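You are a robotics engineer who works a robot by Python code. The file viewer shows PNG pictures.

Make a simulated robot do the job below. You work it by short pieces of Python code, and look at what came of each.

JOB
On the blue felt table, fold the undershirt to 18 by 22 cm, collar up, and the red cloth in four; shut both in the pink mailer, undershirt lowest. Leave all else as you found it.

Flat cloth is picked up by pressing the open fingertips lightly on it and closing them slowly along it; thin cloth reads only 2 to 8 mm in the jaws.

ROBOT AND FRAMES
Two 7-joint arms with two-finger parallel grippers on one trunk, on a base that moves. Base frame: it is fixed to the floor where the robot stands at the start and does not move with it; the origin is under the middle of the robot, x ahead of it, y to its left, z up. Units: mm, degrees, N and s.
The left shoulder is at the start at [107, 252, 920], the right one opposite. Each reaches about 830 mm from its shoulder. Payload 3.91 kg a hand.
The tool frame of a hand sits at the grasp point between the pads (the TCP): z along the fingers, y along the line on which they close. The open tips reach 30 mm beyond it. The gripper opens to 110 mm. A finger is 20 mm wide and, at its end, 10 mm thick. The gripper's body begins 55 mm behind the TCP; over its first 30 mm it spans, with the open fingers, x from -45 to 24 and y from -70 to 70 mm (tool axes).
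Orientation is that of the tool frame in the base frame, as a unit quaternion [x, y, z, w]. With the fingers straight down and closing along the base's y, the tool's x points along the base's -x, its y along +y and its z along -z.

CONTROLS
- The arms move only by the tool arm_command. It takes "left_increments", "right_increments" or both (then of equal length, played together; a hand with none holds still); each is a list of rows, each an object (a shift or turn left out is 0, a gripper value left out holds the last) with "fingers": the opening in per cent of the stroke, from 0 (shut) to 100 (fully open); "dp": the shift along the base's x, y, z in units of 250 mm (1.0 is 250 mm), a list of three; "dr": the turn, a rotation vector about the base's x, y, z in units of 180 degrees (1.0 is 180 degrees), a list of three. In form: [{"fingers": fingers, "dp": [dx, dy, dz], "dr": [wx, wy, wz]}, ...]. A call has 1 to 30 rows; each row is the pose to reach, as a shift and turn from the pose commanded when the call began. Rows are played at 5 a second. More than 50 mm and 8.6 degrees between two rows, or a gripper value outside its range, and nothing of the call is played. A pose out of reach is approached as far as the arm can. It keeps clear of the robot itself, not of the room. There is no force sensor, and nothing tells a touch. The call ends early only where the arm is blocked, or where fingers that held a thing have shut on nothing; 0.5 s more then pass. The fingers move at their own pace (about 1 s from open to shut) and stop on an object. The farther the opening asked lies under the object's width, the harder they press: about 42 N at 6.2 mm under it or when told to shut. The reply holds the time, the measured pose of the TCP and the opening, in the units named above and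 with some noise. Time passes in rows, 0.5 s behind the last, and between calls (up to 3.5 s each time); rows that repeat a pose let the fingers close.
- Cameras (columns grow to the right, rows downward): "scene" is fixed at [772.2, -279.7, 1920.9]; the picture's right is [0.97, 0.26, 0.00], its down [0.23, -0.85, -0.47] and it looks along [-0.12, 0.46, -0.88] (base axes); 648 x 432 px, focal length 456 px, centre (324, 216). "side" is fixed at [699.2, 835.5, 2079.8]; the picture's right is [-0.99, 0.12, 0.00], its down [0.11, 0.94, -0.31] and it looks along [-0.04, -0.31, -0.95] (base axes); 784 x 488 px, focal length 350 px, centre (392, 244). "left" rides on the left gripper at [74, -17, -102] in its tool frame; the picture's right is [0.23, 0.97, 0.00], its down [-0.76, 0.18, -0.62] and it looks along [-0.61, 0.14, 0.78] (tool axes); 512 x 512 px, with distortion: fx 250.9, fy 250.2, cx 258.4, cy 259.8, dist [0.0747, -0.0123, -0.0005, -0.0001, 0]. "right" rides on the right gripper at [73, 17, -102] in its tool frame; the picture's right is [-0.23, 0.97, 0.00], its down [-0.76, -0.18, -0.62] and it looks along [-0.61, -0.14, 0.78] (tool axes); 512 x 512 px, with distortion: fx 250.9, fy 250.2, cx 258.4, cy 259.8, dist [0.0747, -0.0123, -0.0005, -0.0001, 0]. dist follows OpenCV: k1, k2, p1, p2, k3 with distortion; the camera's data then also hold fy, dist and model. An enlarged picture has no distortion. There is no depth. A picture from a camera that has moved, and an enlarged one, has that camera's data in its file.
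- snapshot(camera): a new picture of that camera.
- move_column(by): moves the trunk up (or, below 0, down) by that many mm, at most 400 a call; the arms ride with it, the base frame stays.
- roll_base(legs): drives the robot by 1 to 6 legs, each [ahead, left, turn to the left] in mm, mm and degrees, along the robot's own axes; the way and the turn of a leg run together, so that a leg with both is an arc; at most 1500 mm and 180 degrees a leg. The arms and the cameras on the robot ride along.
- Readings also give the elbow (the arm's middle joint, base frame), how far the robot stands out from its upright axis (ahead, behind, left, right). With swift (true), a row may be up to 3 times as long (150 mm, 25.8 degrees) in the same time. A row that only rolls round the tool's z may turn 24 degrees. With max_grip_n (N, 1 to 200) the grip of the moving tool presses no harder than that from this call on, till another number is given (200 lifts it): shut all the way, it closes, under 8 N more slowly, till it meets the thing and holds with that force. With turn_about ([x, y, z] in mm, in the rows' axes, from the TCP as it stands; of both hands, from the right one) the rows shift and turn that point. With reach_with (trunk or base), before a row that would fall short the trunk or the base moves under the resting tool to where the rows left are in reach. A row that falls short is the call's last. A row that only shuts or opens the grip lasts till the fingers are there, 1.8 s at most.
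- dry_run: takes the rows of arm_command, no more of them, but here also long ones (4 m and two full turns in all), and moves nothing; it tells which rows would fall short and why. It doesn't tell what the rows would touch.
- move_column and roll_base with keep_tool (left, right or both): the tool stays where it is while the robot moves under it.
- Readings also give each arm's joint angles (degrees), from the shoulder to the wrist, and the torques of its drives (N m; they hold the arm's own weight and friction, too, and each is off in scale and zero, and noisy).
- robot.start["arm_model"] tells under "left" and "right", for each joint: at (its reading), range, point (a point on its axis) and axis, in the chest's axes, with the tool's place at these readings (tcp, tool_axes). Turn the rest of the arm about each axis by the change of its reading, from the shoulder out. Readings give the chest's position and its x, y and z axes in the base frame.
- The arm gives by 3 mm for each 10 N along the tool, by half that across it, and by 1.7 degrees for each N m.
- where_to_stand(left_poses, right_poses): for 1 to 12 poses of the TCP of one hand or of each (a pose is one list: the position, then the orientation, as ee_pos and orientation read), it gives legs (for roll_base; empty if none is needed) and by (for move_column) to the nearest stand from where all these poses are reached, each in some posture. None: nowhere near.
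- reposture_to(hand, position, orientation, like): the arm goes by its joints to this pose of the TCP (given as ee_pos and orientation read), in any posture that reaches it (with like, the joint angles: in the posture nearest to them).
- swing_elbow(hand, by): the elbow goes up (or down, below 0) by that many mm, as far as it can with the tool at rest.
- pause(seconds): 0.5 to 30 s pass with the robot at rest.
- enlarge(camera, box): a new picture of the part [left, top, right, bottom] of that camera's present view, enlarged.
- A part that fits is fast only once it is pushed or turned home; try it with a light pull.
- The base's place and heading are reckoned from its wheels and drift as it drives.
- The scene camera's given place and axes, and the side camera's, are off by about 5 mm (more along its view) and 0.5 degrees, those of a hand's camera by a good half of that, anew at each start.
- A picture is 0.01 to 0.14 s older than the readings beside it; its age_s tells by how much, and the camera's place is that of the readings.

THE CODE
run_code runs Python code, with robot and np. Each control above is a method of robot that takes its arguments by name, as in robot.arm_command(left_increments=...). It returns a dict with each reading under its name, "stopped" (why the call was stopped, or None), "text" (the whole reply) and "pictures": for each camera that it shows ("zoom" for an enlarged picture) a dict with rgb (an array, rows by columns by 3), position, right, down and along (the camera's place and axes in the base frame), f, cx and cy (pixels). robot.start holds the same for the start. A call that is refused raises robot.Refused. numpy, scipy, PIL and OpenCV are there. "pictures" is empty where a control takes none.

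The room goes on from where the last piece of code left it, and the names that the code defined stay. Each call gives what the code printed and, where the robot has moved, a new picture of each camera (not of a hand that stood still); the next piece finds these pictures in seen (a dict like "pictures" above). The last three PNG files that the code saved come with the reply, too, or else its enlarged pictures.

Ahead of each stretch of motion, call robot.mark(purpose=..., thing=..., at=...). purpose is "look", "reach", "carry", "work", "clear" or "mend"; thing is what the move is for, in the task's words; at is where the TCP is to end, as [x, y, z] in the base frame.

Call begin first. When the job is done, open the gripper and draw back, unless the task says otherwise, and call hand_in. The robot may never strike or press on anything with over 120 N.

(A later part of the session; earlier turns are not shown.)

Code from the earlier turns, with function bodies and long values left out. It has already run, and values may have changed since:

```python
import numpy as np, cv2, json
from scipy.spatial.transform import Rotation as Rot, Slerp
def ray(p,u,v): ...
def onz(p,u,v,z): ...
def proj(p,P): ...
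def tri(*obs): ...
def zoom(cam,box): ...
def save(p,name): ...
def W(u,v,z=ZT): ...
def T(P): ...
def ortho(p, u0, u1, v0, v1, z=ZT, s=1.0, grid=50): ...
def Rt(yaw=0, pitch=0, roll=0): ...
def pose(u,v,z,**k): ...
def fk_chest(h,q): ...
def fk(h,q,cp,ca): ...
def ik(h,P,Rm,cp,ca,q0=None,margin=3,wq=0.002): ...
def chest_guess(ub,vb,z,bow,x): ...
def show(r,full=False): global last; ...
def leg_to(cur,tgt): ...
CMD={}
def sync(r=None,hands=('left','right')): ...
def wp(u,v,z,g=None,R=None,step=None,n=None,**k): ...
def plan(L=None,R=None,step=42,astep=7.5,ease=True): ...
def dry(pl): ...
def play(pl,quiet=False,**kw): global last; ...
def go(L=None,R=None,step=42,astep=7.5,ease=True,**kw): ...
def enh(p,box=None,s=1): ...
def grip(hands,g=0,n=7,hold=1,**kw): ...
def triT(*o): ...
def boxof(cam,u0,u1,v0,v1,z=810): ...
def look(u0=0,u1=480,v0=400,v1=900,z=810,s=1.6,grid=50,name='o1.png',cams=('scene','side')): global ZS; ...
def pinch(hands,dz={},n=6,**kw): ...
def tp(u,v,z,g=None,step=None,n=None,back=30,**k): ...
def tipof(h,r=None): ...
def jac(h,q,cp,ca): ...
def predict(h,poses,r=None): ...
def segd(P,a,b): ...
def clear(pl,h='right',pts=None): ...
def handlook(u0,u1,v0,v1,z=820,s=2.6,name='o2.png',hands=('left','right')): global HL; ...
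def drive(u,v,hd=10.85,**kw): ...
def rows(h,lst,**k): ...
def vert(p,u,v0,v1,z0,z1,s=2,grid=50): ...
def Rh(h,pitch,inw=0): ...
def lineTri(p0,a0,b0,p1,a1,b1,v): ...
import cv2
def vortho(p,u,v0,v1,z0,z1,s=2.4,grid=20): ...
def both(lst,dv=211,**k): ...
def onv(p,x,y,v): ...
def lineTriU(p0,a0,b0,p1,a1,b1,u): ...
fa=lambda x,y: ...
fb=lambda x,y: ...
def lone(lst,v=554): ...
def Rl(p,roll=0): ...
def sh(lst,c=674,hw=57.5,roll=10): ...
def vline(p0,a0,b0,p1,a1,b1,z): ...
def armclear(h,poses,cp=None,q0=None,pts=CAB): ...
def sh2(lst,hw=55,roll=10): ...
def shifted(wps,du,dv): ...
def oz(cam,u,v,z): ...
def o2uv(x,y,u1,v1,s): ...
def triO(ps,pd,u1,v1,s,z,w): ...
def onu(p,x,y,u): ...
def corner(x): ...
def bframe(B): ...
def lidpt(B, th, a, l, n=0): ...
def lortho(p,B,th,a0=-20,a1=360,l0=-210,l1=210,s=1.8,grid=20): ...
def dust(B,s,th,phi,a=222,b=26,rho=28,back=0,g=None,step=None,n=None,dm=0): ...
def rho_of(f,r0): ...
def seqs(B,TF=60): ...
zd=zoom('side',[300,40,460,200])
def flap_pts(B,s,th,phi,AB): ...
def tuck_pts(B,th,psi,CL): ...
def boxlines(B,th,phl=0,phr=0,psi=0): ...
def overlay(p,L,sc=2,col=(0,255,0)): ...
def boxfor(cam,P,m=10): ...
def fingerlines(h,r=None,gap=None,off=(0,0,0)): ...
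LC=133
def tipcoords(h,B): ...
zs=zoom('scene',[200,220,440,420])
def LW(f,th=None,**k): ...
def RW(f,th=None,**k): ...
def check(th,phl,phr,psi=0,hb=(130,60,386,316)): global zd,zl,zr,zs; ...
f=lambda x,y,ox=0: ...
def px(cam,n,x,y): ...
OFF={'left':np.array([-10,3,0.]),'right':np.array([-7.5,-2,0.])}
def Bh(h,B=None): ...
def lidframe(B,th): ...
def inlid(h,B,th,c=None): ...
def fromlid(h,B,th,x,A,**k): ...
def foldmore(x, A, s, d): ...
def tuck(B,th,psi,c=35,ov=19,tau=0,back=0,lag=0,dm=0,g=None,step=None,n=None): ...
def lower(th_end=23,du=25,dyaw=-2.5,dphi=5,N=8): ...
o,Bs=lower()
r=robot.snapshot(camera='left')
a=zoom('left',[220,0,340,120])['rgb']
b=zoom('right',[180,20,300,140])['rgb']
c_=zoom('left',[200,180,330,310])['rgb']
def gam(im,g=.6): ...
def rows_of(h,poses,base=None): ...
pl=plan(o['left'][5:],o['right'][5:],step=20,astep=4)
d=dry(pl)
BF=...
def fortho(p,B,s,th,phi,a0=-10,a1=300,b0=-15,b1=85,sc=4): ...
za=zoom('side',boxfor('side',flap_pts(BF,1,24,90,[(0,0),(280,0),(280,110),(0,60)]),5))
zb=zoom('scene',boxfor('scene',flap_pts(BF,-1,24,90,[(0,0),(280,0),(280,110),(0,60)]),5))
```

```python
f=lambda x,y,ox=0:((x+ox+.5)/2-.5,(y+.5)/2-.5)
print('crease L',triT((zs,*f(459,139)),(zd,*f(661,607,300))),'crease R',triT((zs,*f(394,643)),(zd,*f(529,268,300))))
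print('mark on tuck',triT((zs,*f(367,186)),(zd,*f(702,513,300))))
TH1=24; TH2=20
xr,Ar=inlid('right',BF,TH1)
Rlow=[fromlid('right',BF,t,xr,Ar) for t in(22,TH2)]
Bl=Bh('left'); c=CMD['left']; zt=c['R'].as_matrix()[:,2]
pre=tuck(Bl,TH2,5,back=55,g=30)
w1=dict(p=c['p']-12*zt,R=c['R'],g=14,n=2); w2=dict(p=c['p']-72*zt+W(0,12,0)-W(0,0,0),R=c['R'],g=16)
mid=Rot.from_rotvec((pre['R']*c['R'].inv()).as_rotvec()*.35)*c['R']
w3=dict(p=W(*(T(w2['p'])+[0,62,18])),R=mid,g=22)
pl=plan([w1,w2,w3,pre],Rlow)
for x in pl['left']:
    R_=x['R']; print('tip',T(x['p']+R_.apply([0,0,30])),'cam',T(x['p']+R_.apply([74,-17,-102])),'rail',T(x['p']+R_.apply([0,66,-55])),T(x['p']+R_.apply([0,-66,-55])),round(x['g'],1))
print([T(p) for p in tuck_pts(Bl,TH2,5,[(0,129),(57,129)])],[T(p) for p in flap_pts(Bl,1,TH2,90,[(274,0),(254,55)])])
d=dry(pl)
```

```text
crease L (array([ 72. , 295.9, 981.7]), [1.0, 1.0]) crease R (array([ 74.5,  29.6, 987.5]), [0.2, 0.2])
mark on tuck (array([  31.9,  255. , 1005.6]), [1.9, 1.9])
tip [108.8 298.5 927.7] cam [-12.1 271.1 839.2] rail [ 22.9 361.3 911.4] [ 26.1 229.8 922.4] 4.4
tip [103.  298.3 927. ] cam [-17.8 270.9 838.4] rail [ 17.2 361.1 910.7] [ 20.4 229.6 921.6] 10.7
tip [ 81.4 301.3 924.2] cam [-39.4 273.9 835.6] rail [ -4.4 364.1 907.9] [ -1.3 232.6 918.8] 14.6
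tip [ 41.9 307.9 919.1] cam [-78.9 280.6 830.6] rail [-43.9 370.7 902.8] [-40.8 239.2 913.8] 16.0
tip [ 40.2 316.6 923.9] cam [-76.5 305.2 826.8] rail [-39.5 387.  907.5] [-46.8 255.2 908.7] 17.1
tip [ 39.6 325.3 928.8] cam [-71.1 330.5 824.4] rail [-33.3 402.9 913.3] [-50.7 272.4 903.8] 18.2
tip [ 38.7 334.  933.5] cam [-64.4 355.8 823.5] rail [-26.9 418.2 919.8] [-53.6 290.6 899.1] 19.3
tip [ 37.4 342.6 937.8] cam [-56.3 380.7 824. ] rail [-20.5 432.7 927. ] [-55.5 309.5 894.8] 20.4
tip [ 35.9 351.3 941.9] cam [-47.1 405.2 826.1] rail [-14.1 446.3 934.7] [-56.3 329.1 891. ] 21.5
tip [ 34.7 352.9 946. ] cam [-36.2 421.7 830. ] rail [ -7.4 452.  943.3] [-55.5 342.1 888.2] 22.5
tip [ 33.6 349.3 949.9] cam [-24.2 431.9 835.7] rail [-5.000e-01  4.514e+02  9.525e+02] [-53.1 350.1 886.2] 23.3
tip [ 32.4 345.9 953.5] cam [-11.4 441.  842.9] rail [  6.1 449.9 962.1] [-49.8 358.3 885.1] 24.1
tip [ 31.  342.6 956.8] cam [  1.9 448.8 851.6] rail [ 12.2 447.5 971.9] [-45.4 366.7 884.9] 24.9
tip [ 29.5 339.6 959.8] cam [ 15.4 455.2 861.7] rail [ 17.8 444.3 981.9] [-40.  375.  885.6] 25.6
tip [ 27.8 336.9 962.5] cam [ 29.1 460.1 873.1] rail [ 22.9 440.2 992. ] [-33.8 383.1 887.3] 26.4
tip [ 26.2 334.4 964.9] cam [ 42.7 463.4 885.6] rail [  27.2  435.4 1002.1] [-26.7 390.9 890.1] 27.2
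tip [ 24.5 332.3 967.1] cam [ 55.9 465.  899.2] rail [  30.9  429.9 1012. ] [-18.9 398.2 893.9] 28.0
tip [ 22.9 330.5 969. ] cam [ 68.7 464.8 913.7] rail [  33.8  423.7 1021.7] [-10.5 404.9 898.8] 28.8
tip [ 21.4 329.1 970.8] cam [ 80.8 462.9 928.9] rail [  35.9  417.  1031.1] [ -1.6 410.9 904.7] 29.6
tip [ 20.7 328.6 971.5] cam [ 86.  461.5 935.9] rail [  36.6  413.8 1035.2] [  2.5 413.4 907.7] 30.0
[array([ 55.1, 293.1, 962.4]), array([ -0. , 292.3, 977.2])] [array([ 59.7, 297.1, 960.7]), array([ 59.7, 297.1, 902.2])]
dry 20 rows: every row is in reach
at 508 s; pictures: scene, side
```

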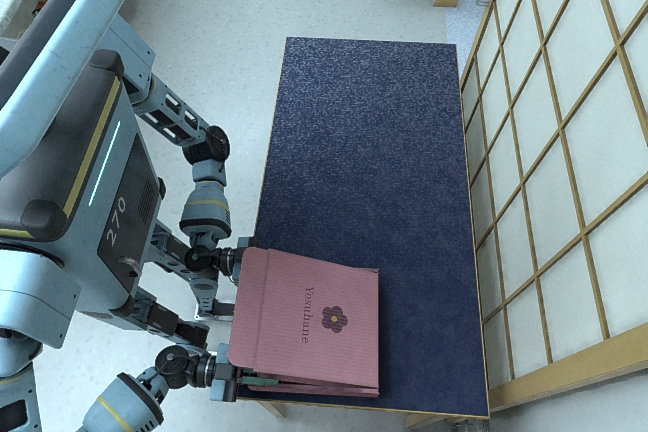

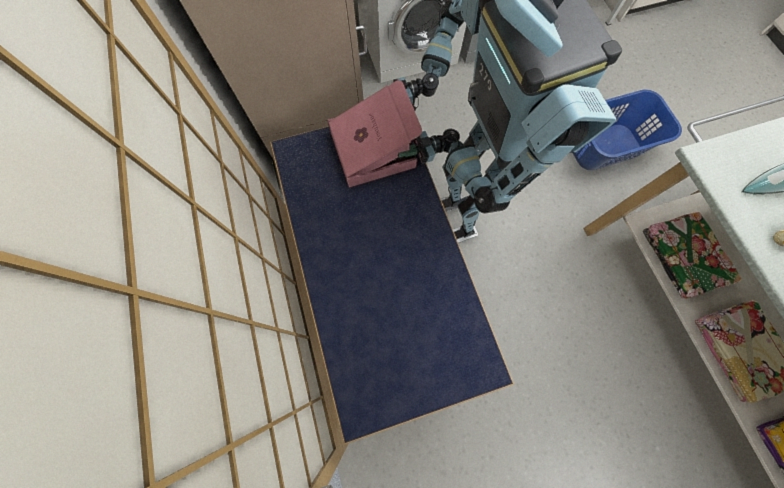

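```python
TH1=25.2
xr,Ar=inlid('right',BF,TH1)
Rlow=[fromlid('right',BF,20,xr,Ar,g=1)]
pre=tuck(Bl,21,-3,back=50,g=30)
dW=lambda u,v,z: W(u,v,z)-W(0,0,0)
w1=dict(p=c['p']-25*zt,R=c['R'],g=9,n=3); w2=dict(p=c['p']-72*zt+dW(0,10,0),R=c['R'],g=9)
mid=Rot.from_rotvec((pre['R']*c['R'].inv()).as_rotvec()*.35)*c['R']
w3=dict(p=w2['p']+dW(0,58,30),R=mid,g=20)
robot.mark(purpose='work',thing='hold the lid of the pink mailer by its right dust flap',at=[float(x) for x in Rlow[0]['p']])
go(None,[dict(g=1,n=1)])
robot.mark(purpose='reach',thing='tuck flap of the pink mailer',at=[float(x) for x in pre['p']])
pl=plan([w1,w2,w3,pre],Rlow)
for x in pl['left']: x['g']=9. if x['g']<=9.001 else (x['g'] if x['g']>=13 else 9.)
print([round(float(x['g']),1) for x in pl['left']]); print([T(x['p']+x['R'].apply([74,-17,-102])).round().tolist() for x in pl['left']])
d=dry(pl)
if 'every row' in d['text']:
    play(pl); check(20.5,90,92,psi=-3,hb=(100,40,400,340))
```

```text
right at [ 80.7  35.2 927.3] err [-0.7  2.2 -1.4] 0.9 gap 2.3 q [2, 52, -48, 121, -70, -58, 112] tq [4.74, 7.65, 6.36, 4.83]
  t 508.7 chest [-300.1  312.5 1259.8]
[9.0, 9.0, 9.0, 9.0, 9.0, 9.0, 13.9, 16.0, 18.1, 20.1, 21.2, 22.2, 23.3, 24.3, 25.4, 26.4, 27.4, 28.5, 29.5, 30.0]
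[[-13.0, 271.0, 839.0], [-21.0, 271.0, 838.0], [-29.0, 270.0, 837.0], [-52.0, 274.0, 834.0], [-80.0, 286.0, 830.0], [-76.0, 311.0, 830.0], [-70.0, 337.0, 831.0], [-64.0, 362.0, 833.0], [-56.0, 387.0, 837.0], [-46.0, 409.0, 842.0], [-34.0, 420.0, 846.0], [-21.0, 430.0, 852.0], [-8.0, 439.0, 860.0], [6.0, 446.0, 868.0], [21.0, 452.0, 878.0], [35.0, 456.0, 890.0], [50.0, 458.0, 902.0], [64.0, 459.0, 915.0], [77.0, 458.0, 929.0], [83.0, 456.0, 936.0]]
dry 20 rows: every row is in reach
left at [ 24.3 352.5 980.5] err [ 0.4 -1.1 -0.7] 0.2 gap 30.2 q [86, 43, -130, 112, -129, -38, 119] tq [14.23, 2.56, 3.28, 2.82]
right at [ 76.5  33.3 906.1] err [-0.3  0.3 -0.4] 0.6 gap 2.3 q [2, 49, -50, 114, -82, -59, 122] tq [4.69, 6.34, 4.34, 5.76]
  t 513.2 chest [-300.   312.5 1259.7]
at 513 s; pictures: scene, right, left, side, o2.png, o1.png, o3.png
```

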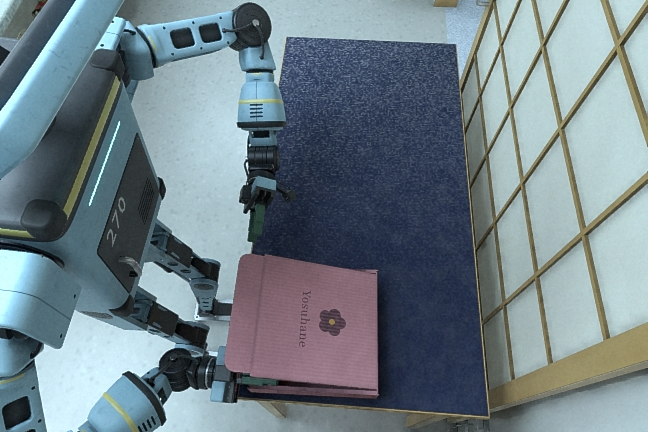

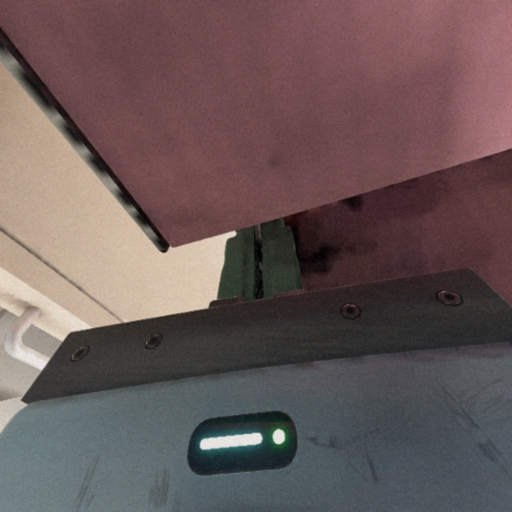

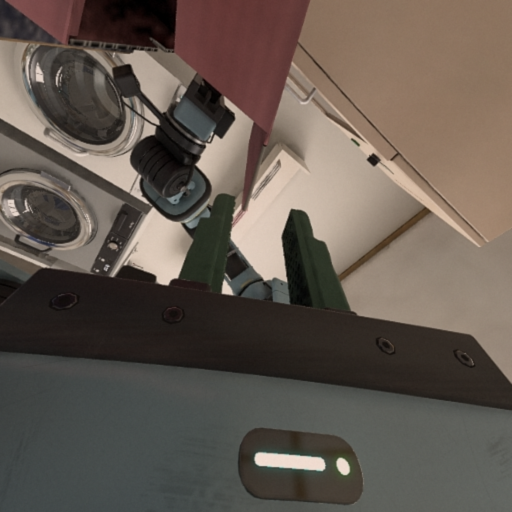

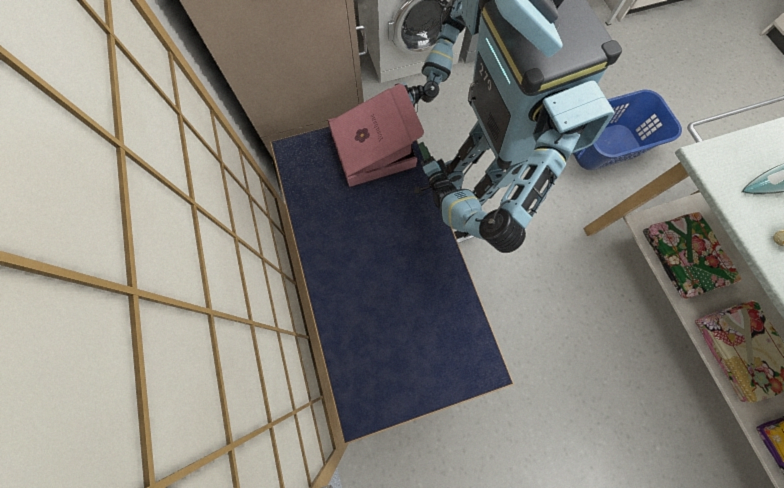

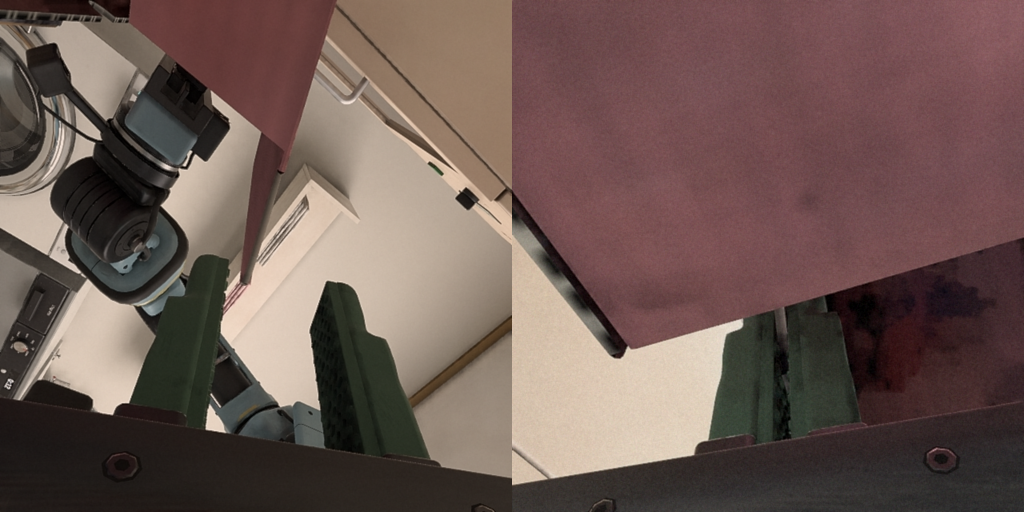

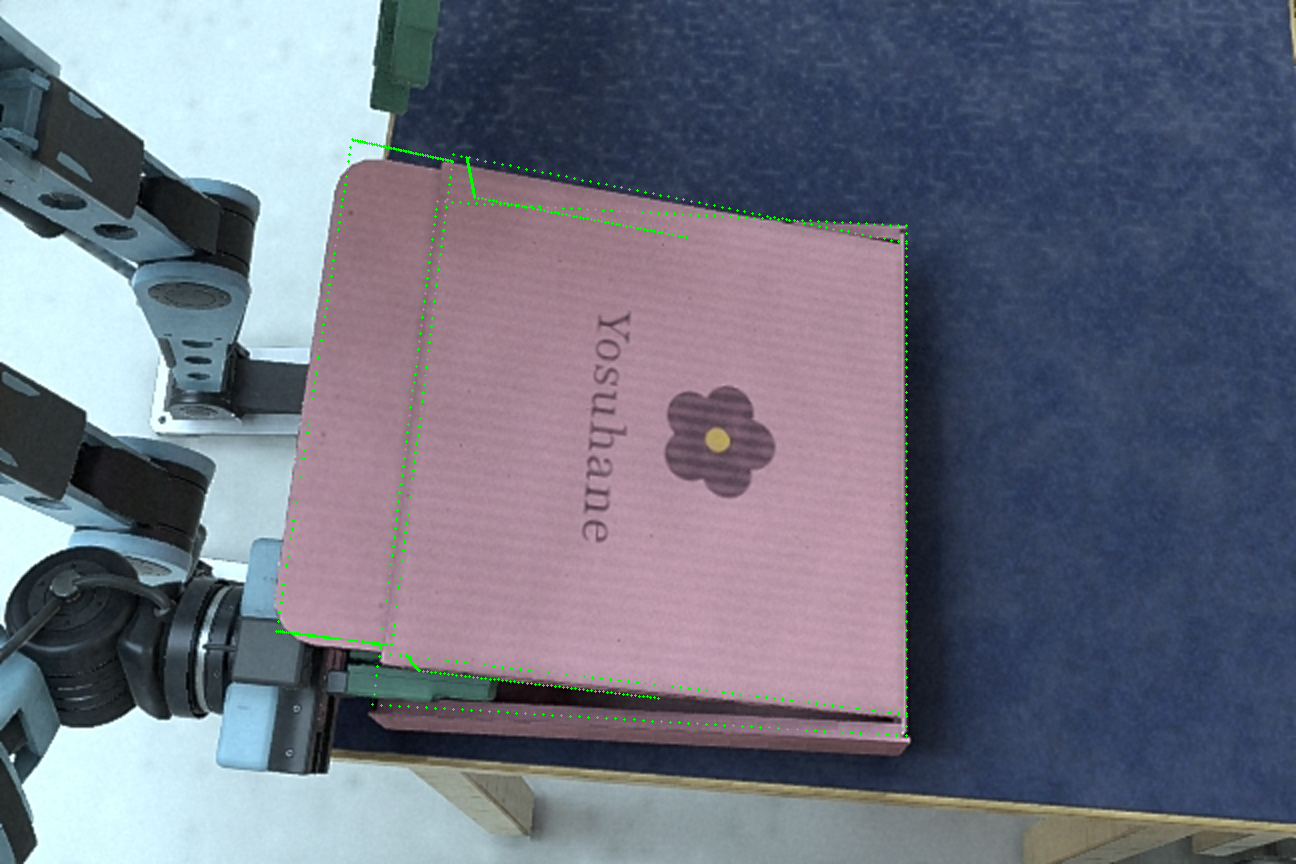

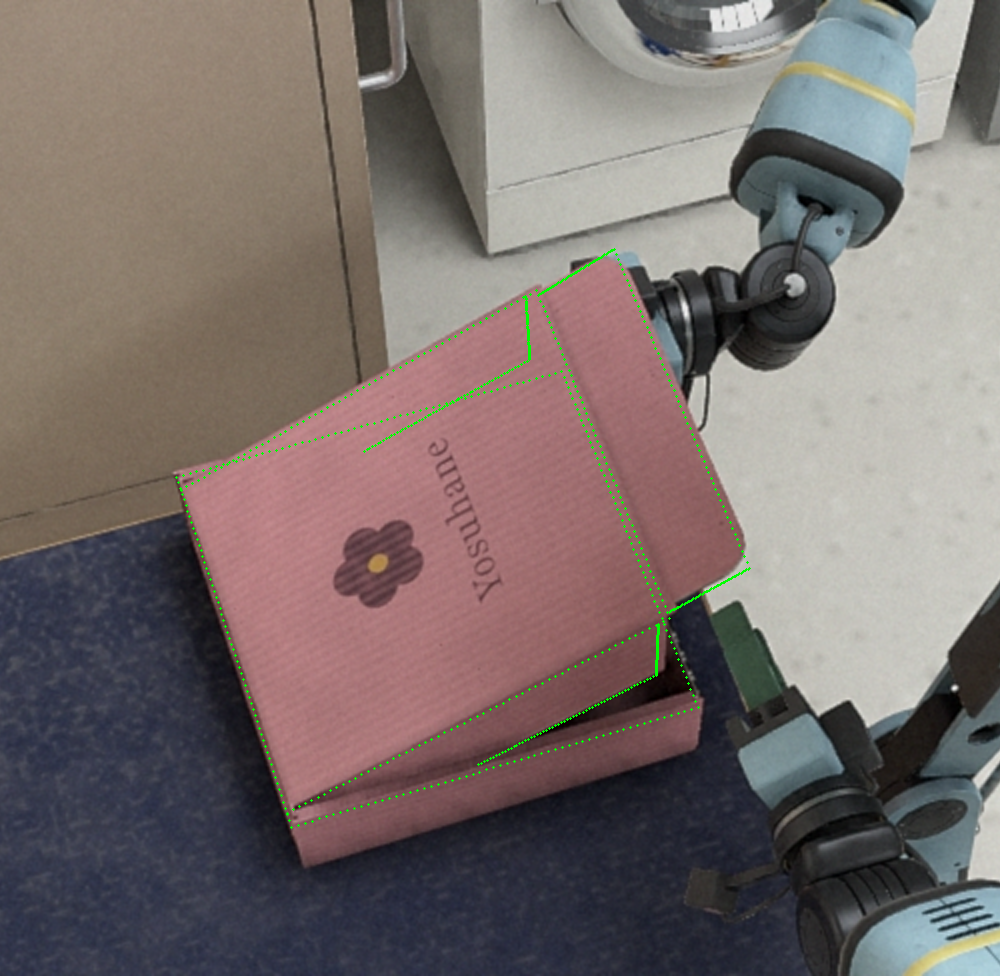

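```python
Pq=np.array([W(-10,280,990),W(90,280,950),W(-10,345,990),W(90,330,860),W(30,320,850)])
z1=zoom('scene',boxfor('scene',Pq,8)); z2=zoom('side',boxfor('side',Pq,8)); z3=zoom('left',[50,0,330,280])
L_=boxlines(BF,20.5,90,92,-3)
save(overlay(z1,fingerlines('left'),sc=2),'o1.png'); save(overlay(z2,fingerlines('left'),sc=2),'o3.png'); save(gam(overlay(z3,boxlines(Bh('left'),20.5,90,92,-3),sc=2),.7),'o2.png')
```

```text
at 513 s; pictures: o1.png, o3.png, o2.png
```

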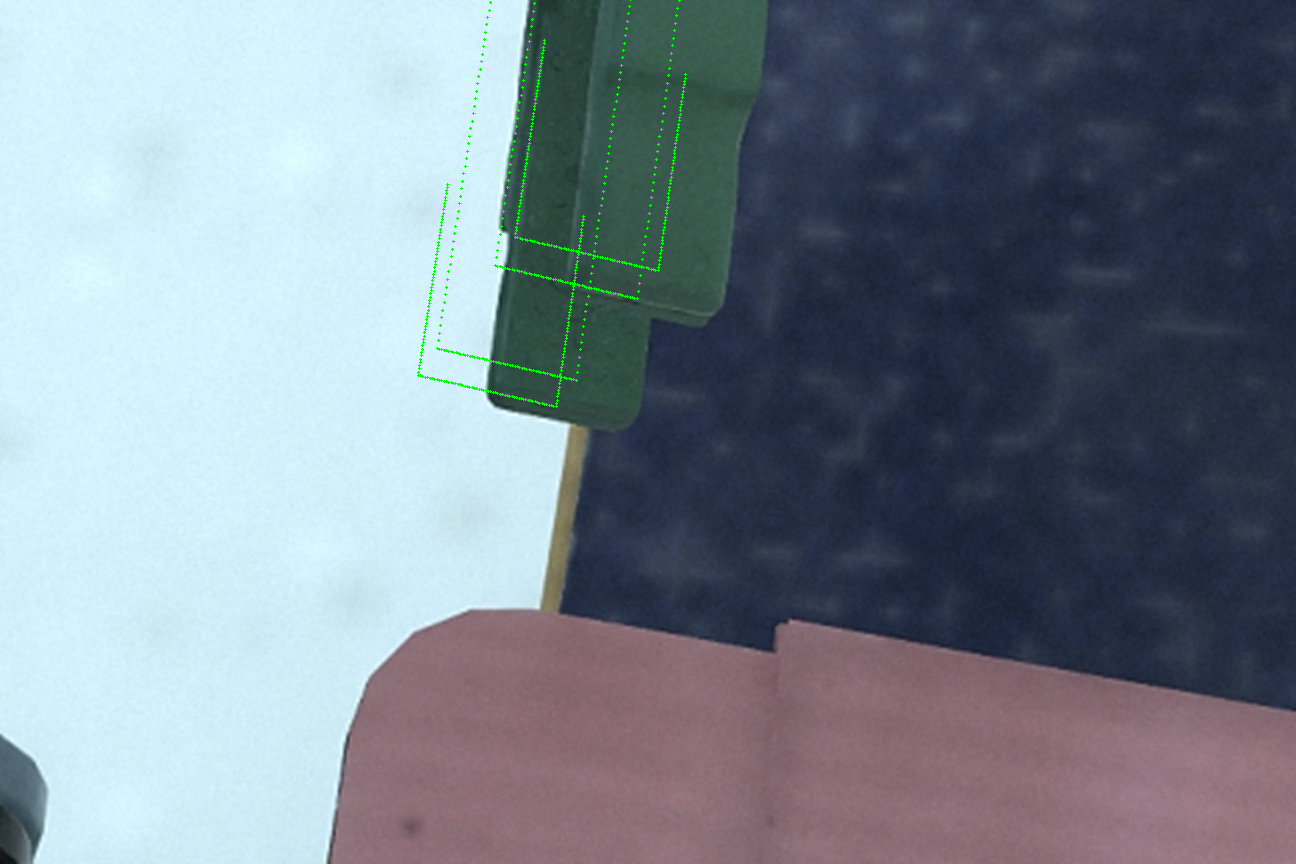

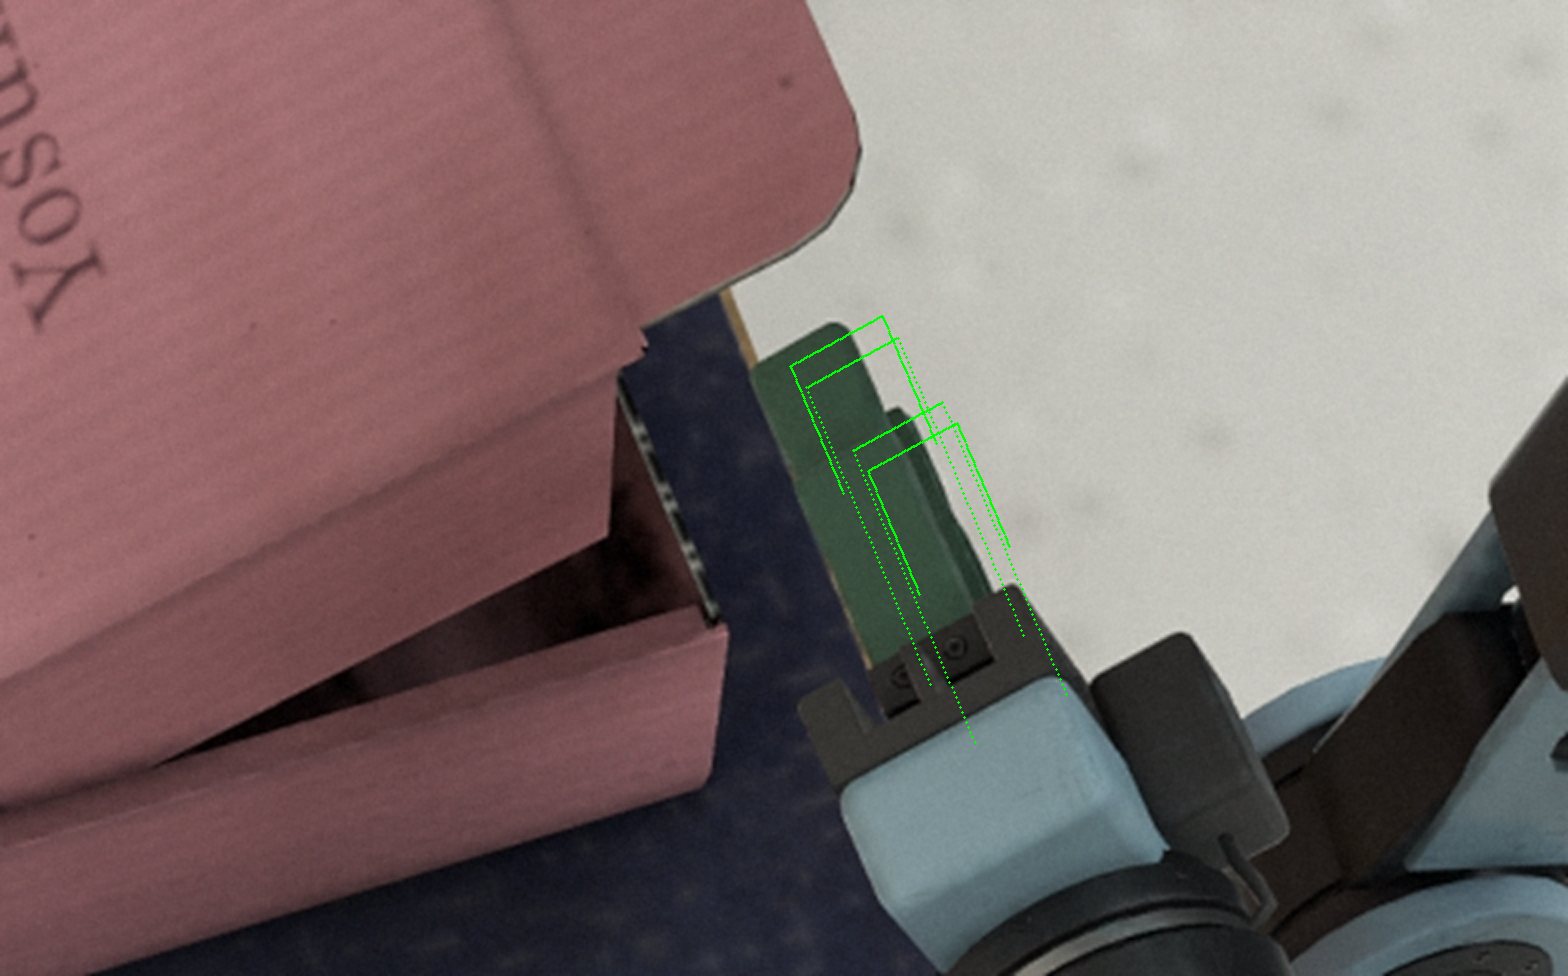

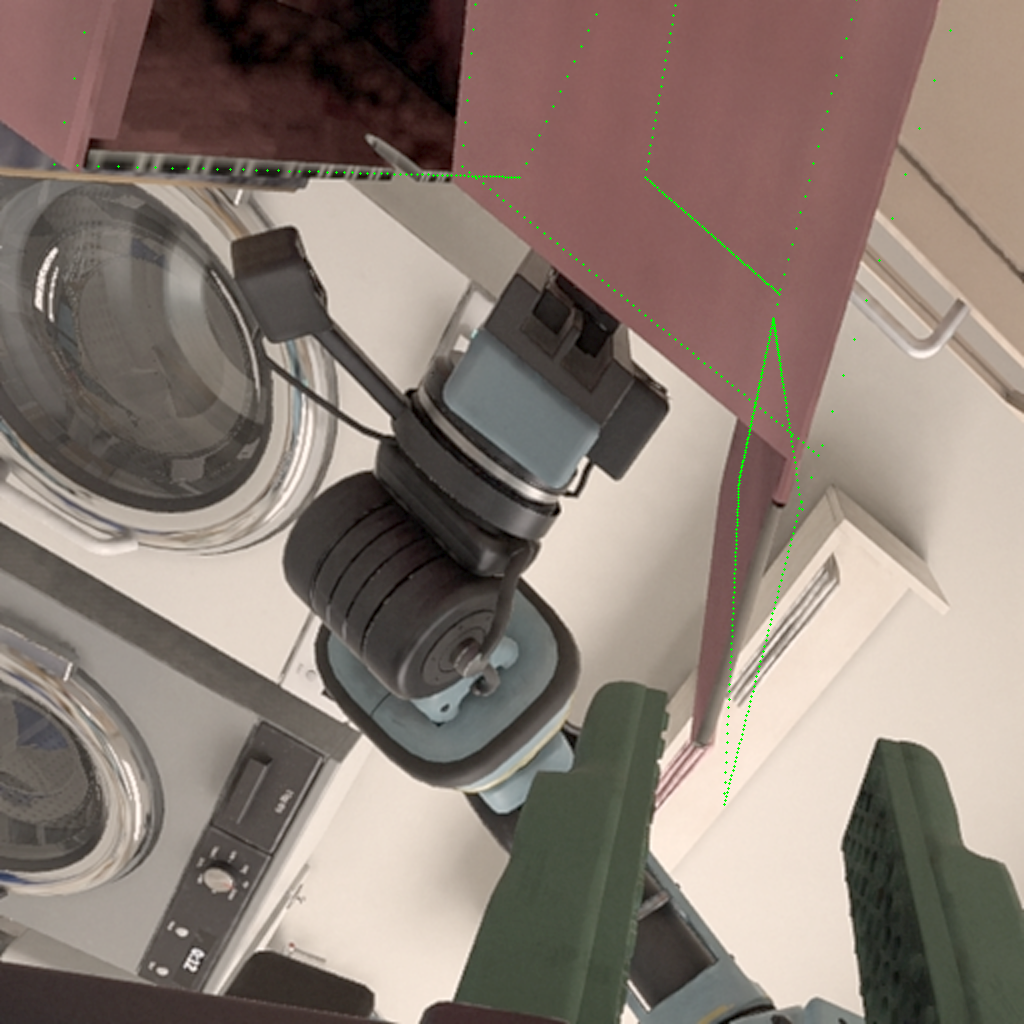

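```python
P={}
for n,(a,b) in dict(fin_mu=((567,283),(848,318)),fin_pu=((724,314),(750,371)),root=((776,652),(640,325)),rnd=((472,609),(825,228)),mark=((411,826),(786,82)),lidc=((790,619),(644,352))).items():
    P[n]=triT((z1,*f(*a)),(z2,*f(*b))); print(n,P[n])
c=CMD['left']; cm=np.array(last['left_ee_pos']); Rm=Rot.from_quat(last['left_orientation'])
told=[T(cm+Rm.apply([x,y,30])) for x in(-10,10) for y in (25,-25)]; print(np.round(told,1))
print('left cam root',T(onv(z3,*f(778,503),287+3)) if False else '')
```

```text
fin_mu (array([  31.5,  319.6, 1003.8]), [0.9, 0.9])
fin_pu (array([ 51.5, 320.2, 995.9]), [1.1, 1.1])
root (array([ 60.1, 284.2, 965. ]), [0.9, 0.9])
rnd (array([ 20.7, 282.2, 977.9]), [0.6, 0.6])
mark (array([ 17.8, 249.2, 980.8]), [0.6, 0.6])
lidc (array([ 61. , 289.7, 963.9]), [1.0, 1.0])
[[  25.8  322.5 1007.4]
 [   5.6  322.2  961.7]
 [  44.1  322.9  999.3]
 [  23.8  322.5  953.6]]
left cam root 
at 513 s; pictures: none, as the robot has not moved
```

```python
print('RL',triT((zs,*f(906,225)),(zd,*f(293,821,300))),'RR',triT((zs,*f(910,739)),(zd,*f(173,470,300))))
print('FR',T(onz(zs,*f(369,714),868)),'FL',T(onz(z2,*f(728,627),868.5)),'front wall',T(onz(z2,*f(714,618),868.5)),T(onz(z2,*f(622,380),868.5)))
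print('crease R',triT((zs,*f(382,662)),(zd,*f(540,285,300))))
# left camera, moved into the fixed frame
z3f=dict(z3); z3f['position']=np.array(z3['position'])+dW(6.5,-2.8,-3.5)
print('dust corner',triT((z3f,*f(452,175)),(z2,*f(607,537))),'dust root',triT((z3f,*f(786,460)),(z2,*f(617,372))))
print('root',triT((z3f,*f(778,503)),(z1,*f(776,652)),(z2,*f(640,325))),'FL wall',triT((z3f,*f(90,160)),(z2,*f(714,618))))
```

```text
RL (array([325.9, 307.4, 871.4]), [0.9, 0.9]) RR (array([332.4,  18.6, 872.1]), [0.4, 0.4])
FR [ 47.1  11.6 868. ] FL [ 39.  300.3 868.5] front wall [ 41.1 297.3 868.5] [ 41.  234.9 868.5]
crease R (array([ 65.7,  24.2, 963.7]), [0.1, 0.1])
dust corner (array([ 65.2, 289.4, 898.8]), [0.9, 0.9]) dust root (array([ 65.1, 287.5, 956. ]), [0.4, 0.4])
root (array([ 59.3, 283.8, 961.2]), [1.7, 2.0, 2.0]) FL wall (array([ 39.7, 293.4, 861.7]), [0.4, 0.4])
at 513 s; pictures: none, as the robot has not moved
```

```python
BF=dict(H=np.array([326,163,869.7]),yaw=1.4); OFF['left']=np.array([-6.5,2.8,3.5]); Bl=Bh('left'); TH2=19.6
kw=dict(c=38,ov=16)   # the flap's end is at l=128
a1=tuck(Bl,TH2,1.5,back=22,g=24,step=25,**kw); a2=tuck(Bl,TH2,1.5,g=14,step=14,**kw)
print(T(a1['p'])-T(CMD['left']['p']),T(a2['p']))
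robot.mark(purpose='reach',thing='tuck flap of the pink mailer',at=[float(x) for x in a2['p']])
pl=plan([a1,a2]); d=dry(pl); play(pl)
z1=zoom('scene',boxfor('scene',Pq,8)); z2=zoom('side',boxfor('side',Pq,8)); z3=zoom('left',[130,60,390,320])
save(np.hstack([z3['rgb'],cv2.resize(z1['rgb'],(768,512))]),'o1.png'); save(z2,'o2.png')
```

```text
[ -7.3 -30.2  -2.6] [ 17.1 301.5 978.6]
dry 4 rows: every row is in reach
left at [ 17.5 300.  978.2] err [ 0.4 -1.5 -0.4] 0.5 gap 13.2 q [79, 38, -121, 112, -123, -31, 106] tq [14.87, 2.26, 3.51, 2.75]
  t 514.6 chest [-300.   312.6 1259.7]
at 515 s; pictures: scene, left, side, o1.png, o2.png
```

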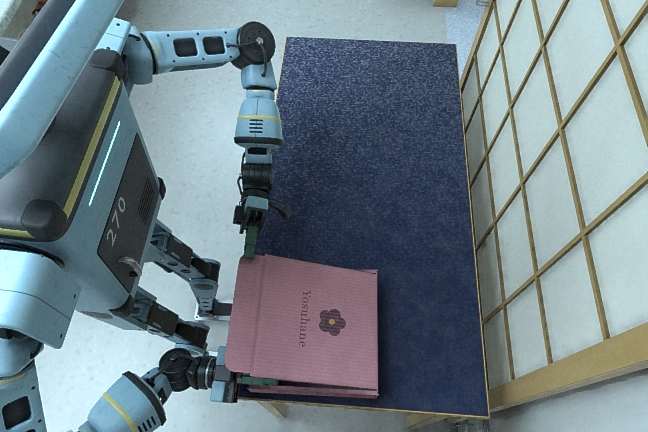

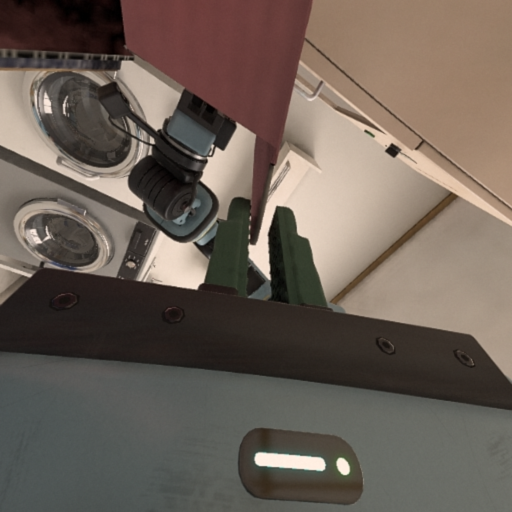

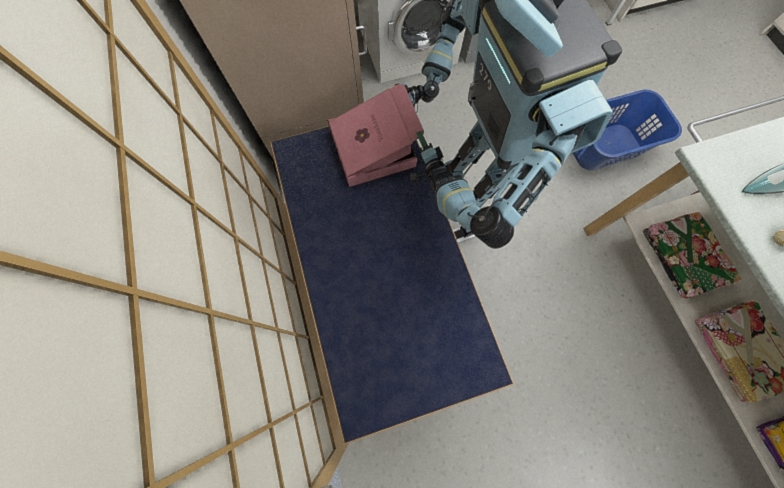

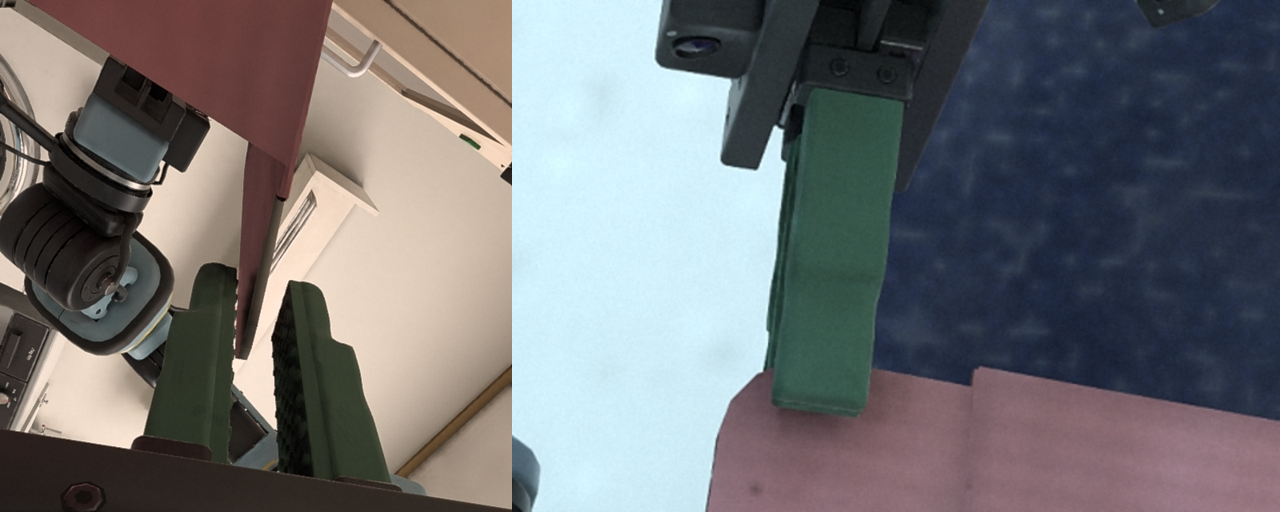

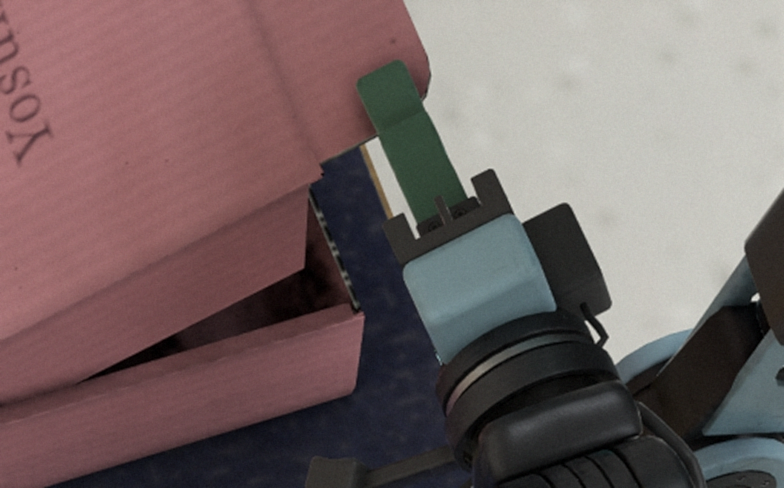

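```python
g_=lambda x,y:((x-512)/768*648,y/512*432)
A=triT((z1,*g_(773,404)),(z2,405,58)); B_=triT((z1,*g_(866,410)),(z2,357,80)); Rr=triT((z1,*g_(972,386)),(z2,320,162.5))
print(A,B_,Rr)
ec=np.array([-np.cos(np.radians(18.1)),0,np.sin(np.radians(18.1))]); m_=np.array([np.sin(np.radians(18.1)),0,np.cos(np.radians(18.1))])
for X in (A[0],B_[0]): print((X-Rr[0])@ec,(X-Rr[0])@m_,(X-Rr[0])[1])
def tortho(p,n,sc=8):
    cs=np.arange(70,-15,-1/sc); ls=np.arange(170,90,-1/sc); Cm,Lm=np.meshgrid(cs,ls)
    o_,M=lidframe(BF,19.6); ea,el,en=M.T; ff=np.radians(1.5); e=np.cos(ff)*ea+np.sin(ff)*en
    Pp=o_+279*ea+Cm.reshape(-1,1)*e+Lm.reshape(-1,1)*el+n*en; q=proj(p,Pp).astype(np.float32)
    im=cv2.remap(np.ascontiguousarray(p['rgb']),q[:,0].reshape(Cm.shape),q[:,1].reshape(Cm.shape),cv2.INTER_CUBIC)
    for a in range(-10,70,10):
        x=int((70-a)*sc); im[:,x:x+1]=(im[:,x:x+1]*.7+np.array([70,70,0])).astype(np.uint8); cv2.putText(im,str(a),(x+2,12),0,.4,(0,255,0),1)
    for b in range(100,170,10):
        y=int((170-b)*sc); im[y:y+1]=(im[y:y+1]*.7+np.array([70,70,0])).astype(np.uint8); cv2.putText(im,str(b),(2,y-2),0,.4,(0,255,0),1)
    return im
save(np.vstack([np.hstack([tortho(z1,-1.5),tortho(z2,-1.5)]),np.hstack([tortho(z1,-18),tortho(z2,-18)])]),'o1.png')
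```

```text
(array([ 20.2, 265.8, 991.7]), [1.5, 1.5]) (array([ 40.5, 267.2, 988. ]), [1.4, 1.4]) (array([ 60. , 284.3, 964.9]), [1.0, 1.0])
46.156654432889425 13.108899708321541 -18.5
25.711682291211694 15.898723022802555 -17.100000000000023
at 515 s; pictures: o1.png
```

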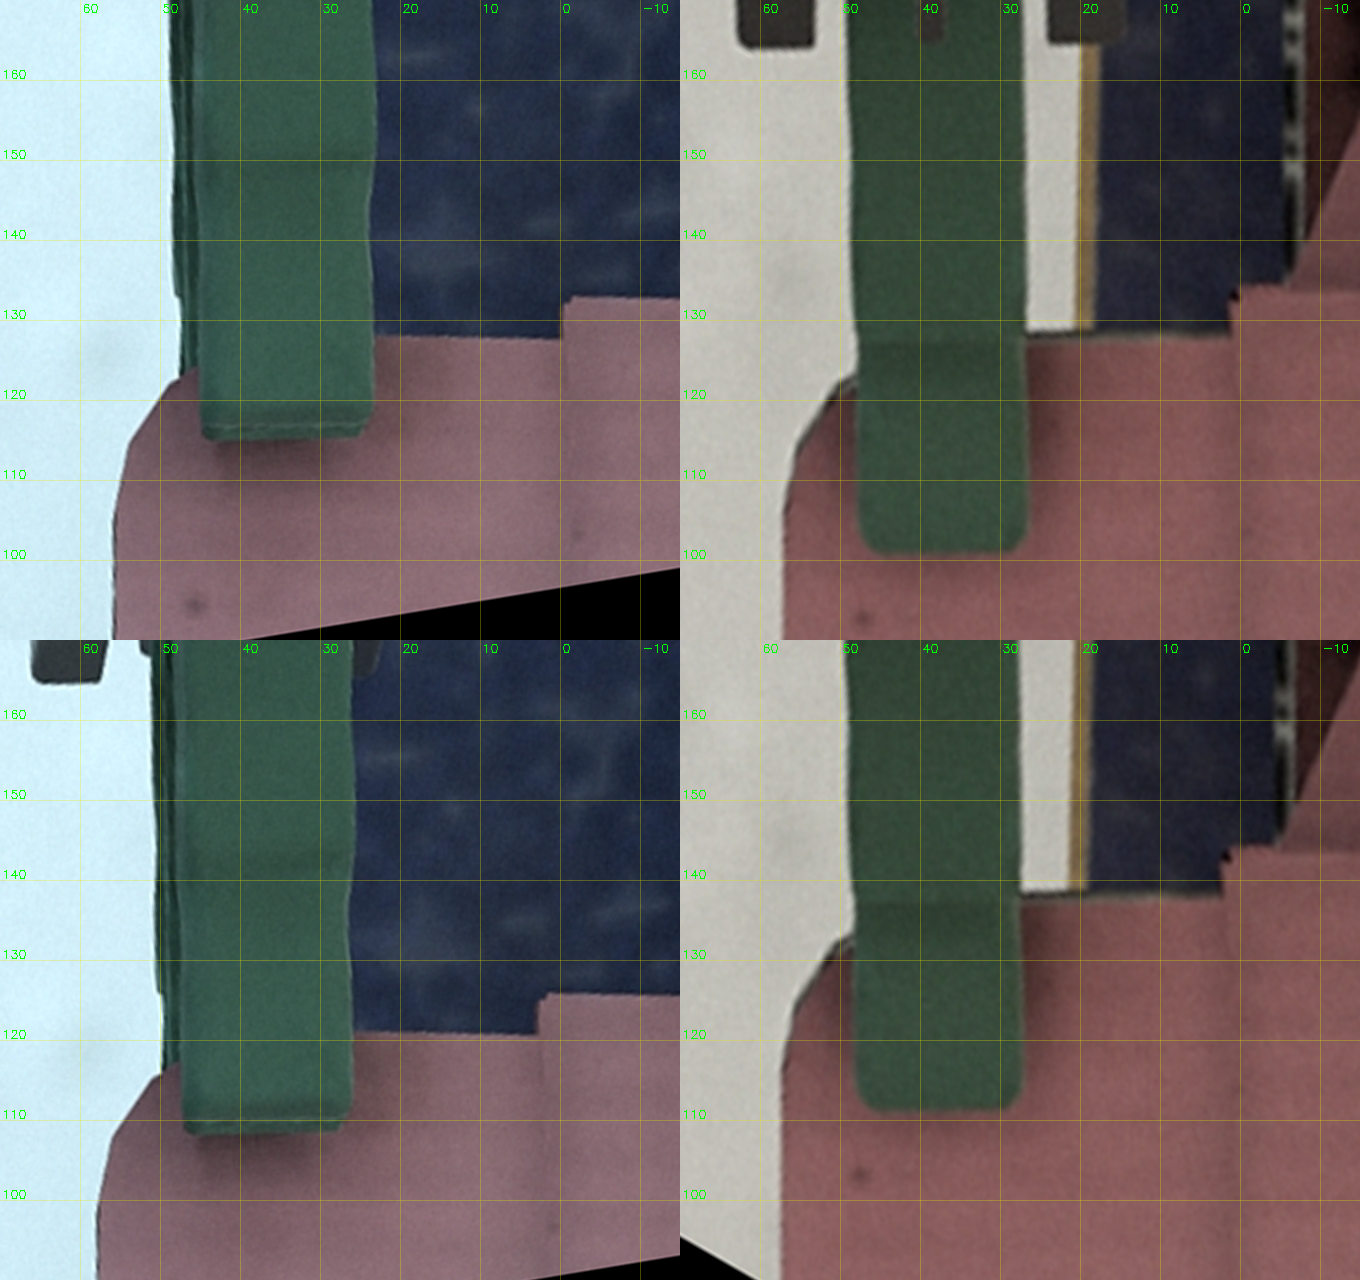

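```python
robot.mark(purpose='work',thing='tuck flap of the pink mailer',at=[float(x) for x in CMD['left']['p']])
go([dict(g=0.4,n=1)])
Br=Bh('right'); c=CMD['right']; zt=c['R'].as_matrix()[:,2]
RP=Rh('right',38)
hov=lidpt(Br,17,250.,-15.,-48.)
hv=dict(p=hov-30*RP.as_matrix()[:,2],R=RP,g=13)
def slerp(Ra,Rb,f): return Rot.from_rotvec((Rb*Ra.inv()).as_rotvec()*f)*Ra
r1=dict(p=c['p']-15*zt,R=c['R'],g=9,n=2); r2=dict(p=c['p']-66*zt+dW(0,-4,0),R=c['R'],g=9)
r3=dict(p=r2['p']+dW(2,-52,22),R=slerp(c['R'],RP,.12),g=9)
r4=dict(p=r3['p']+dW(12,-4,92),R=slerp(c['R'],RP,.45),g=9)
hv['g']=9
print(np.degrees((RP*c['R'].inv()).magnitude()))
pl=plan(None,[r1,r2,r3,r4,hv]); d=dry(pl); cl,oR=armclear('right',pl['right']); print(cl)
for x,(q,e,w1,t) in zip(pl['right'],oR):
    R_=x['R']; print('tip',T(x['p']+R_.apply([0,0,30])).round(),'cam',T(x['p']+R_.apply([74,17,-102])).round(),'rail',T(x['p']+R_.apply([0,66,-55])).round(),T(x['p']+R_.apply([0,-66,-55])).round(),'box',T(x['p']+R_.apply([-45,0,-55])).round(),np.round(q).astype(int),e.round())
print([T(p) for p in tuck_pts(Br,20,0,[(0,-128),(56,-128)])],[T(p) for p in flap_pts(Br,-1,20,90,[(274,0),(254,55)])])
```

```text
left at [ 17.5 300.1 977.9] err [ 0.4 -1.4 -0.7] 0.4 gap 1.7 q [79, 38, -121, 112, -123, -31, 106] tq [15.55, 1.53, 3.83, 3.5]
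  t 515.2 chest [-300.   312.6 1259.7]
108.83570678573668
dry 19 rows: right hand would fall short: row 11, 12, 13, 14, 15, 16, 17, 18, 19 (row 11: joint 4 at its end (1 is at the shoulder); short by 12.0 mm and 6.0 degrees; another posture of the arm reaches the last pose; with reach_with the robot looks for a place from which the rows are in reach)
[236, 241, 258, 273, 251, 236, 229, 221, 213, 205, 193, 186, 184, 185, 187, 183, 174, 157, 148]
tip [103.  32. 908.] cam [-23.  62. 828.] rail [ 19. 100. 910.] [ 16. -31. 895.] box [ 15.  30. 947.] [  1  49 -50 114 -83 -59 123] [-294. -178. 1023.]
tip [ 95.  32. 908.] cam [-30.  62. 827.] rail [ 12. 101. 910.] [  9. -30. 894.] box [  7.  30. 946.] [  0  50 -50 114 -83 -60 123] [-298. -179. 1024.]
tip [ 70.  32. 906.] cam [-55.  61. 825.] rail [-13. 100. 908.] [-16. -31. 892.] box [-18.  29. 945.] [ -3  51 -51 116 -86 -63 124] [-310. -184. 1031.]
tip [ 41.  22. 907.] cam [-86.  48. 828.] rail [-43.  89. 908.] [-44. -42. 897.] box [-46.  20. 947.] [ -7  55 -51 119 -88 -65 124] [-322. -199. 1050.]
tip [ 42.  -6. 918.] cam [-90.   5. 843.] rail [-45.  57. 916.] [-40. -75. 919.] box [-43.  -8. 963.] [ -8  64 -50 122 -84 -63 122] [-314. -228. 1092.]
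tip [ 44. -19. 932.] cam [-92. -23. 864.] rail [-46.  39. 928.] [-34. -91. 945.] box [-39. -20. 981.] [ -9  71 -49 126 -80 -60 118] [-305. -248. 1129.]
tip [ 46. -18. 949.] cam [-92. -36. 889.] rail [-47.  35. 944.] [-28. -93. 974.] box [ -34.  -18. 1002.] [ -9  77 -48 131 -74 -58 111] [-294. -259. 1160.]
tip [ 48. -18. 966.] cam [-92. -49. 916.] rail [-48.  29. 961.] [ -20.  -93. 1002.] box [ -29.  -16. 1023.] [ -8  83 -47 135 -67 -56 104] [-283. -268. 1194.]
tip [ 50. -18. 983.] cam [-91. -61. 944.] rail [-49.  24. 978.] [ -13.  -92. 1030.] box [ -24.  -14. 1044.] [ -7  90 -46 140 -60 -54  97] [-272. -272. 1229.]
tip [  52.  -19. 1000.] cam [-88. -72. 973.] rail [-49.  18. 995.] [  -5.  -89. 1058.] box [ -20.  -11. 1064.] [ -5  96 -44 143 -53 -51  91] [-262. -273. 1266.]
tip [  56.   -5. 1004.] cam [-82. -67. 990.] rail [ -47.   26. 1001.] [   6.  -72. 1072.] box [ -13.    6. 1070.] [ -4  96 -40 144 -41 -48  77] [-261. -273. 1268.]
tip [  61.   15. 1002.] cam [ -74.  -54. 1002.] rail [ -43.   41. 1001.] [  18.  -46. 1079.] box [  -4.   30. 1070.] [ -4  90 -34 144 -24 -47  55] [-265. -273. 1238.]
tip [ 66.  35. 999.] cam [ -65.  -40. 1014.] rail [ -39.   56. 1001.] [  30.  -19. 1085.] box [   3.   55. 1069.] [  0  82 -30 144  -6 -51  30] [-270. -267. 1190.]
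tip [ 72.  55. 997.] cam [ -55.  -24. 1027.] rail [ -35.   71. 1002.] [  43.    9. 1090.] box [  11.   79. 1068.] [  9  72 -33 144   6 -60  11] [-260. -252. 1140.]
tip [ 77.  74. 995.] cam [ -44.   -7. 1040.] rail [ -30.   86. 1004.] [  55.   38. 1093.] box [  18.  103. 1066.] [ 18  64 -38 144  13 -71  -2] [-234. -231. 1100.]
tip [ 82.  94. 993.] cam [ -32.   12. 1052.] rail [ -25.  102. 1007.] [  66.   67. 1096.] box [  25.  127. 1063.] [ 26  56 -43 144  16 -82 -11] [-201. -204. 1070.]
tip [ 87. 113. 991.] cam [ -20.   33. 1065.] rail [ -19.  117. 1010.] [  78.   97. 1097.] box [  32.  151. 1060.] [ 33  48 -47 144  18 -92 -17] [-166. -175. 1051.]
tip [ 92. 132. 989.] cam [  -7.   56. 1077.] rail [ -13.  133. 1013.] [  89.  127. 1097.] box [  39.  175. 1057.] [  39   42  -52  143   19 -101  -23] [-132. -146. 1041.]
tip [ 94. 140. 989.] cam [-1.000e+00  6.600e+01  1.082e+03] rail [ -10.  140. 1015.] [  94.  140. 1096.] box [  42.  186. 1056.] [  42   39  -53  141   19 -105  -25] [-118. -132. 1039.]
[array([ 59.5,  26.6, 965.1]), array([  6.9,  25.3, 984.3])] [array([ 64.4,  21.7, 963.4]), array([ 64.3,  21.7, 904.9])]
at 515 s; pictures: scene, left, side
```

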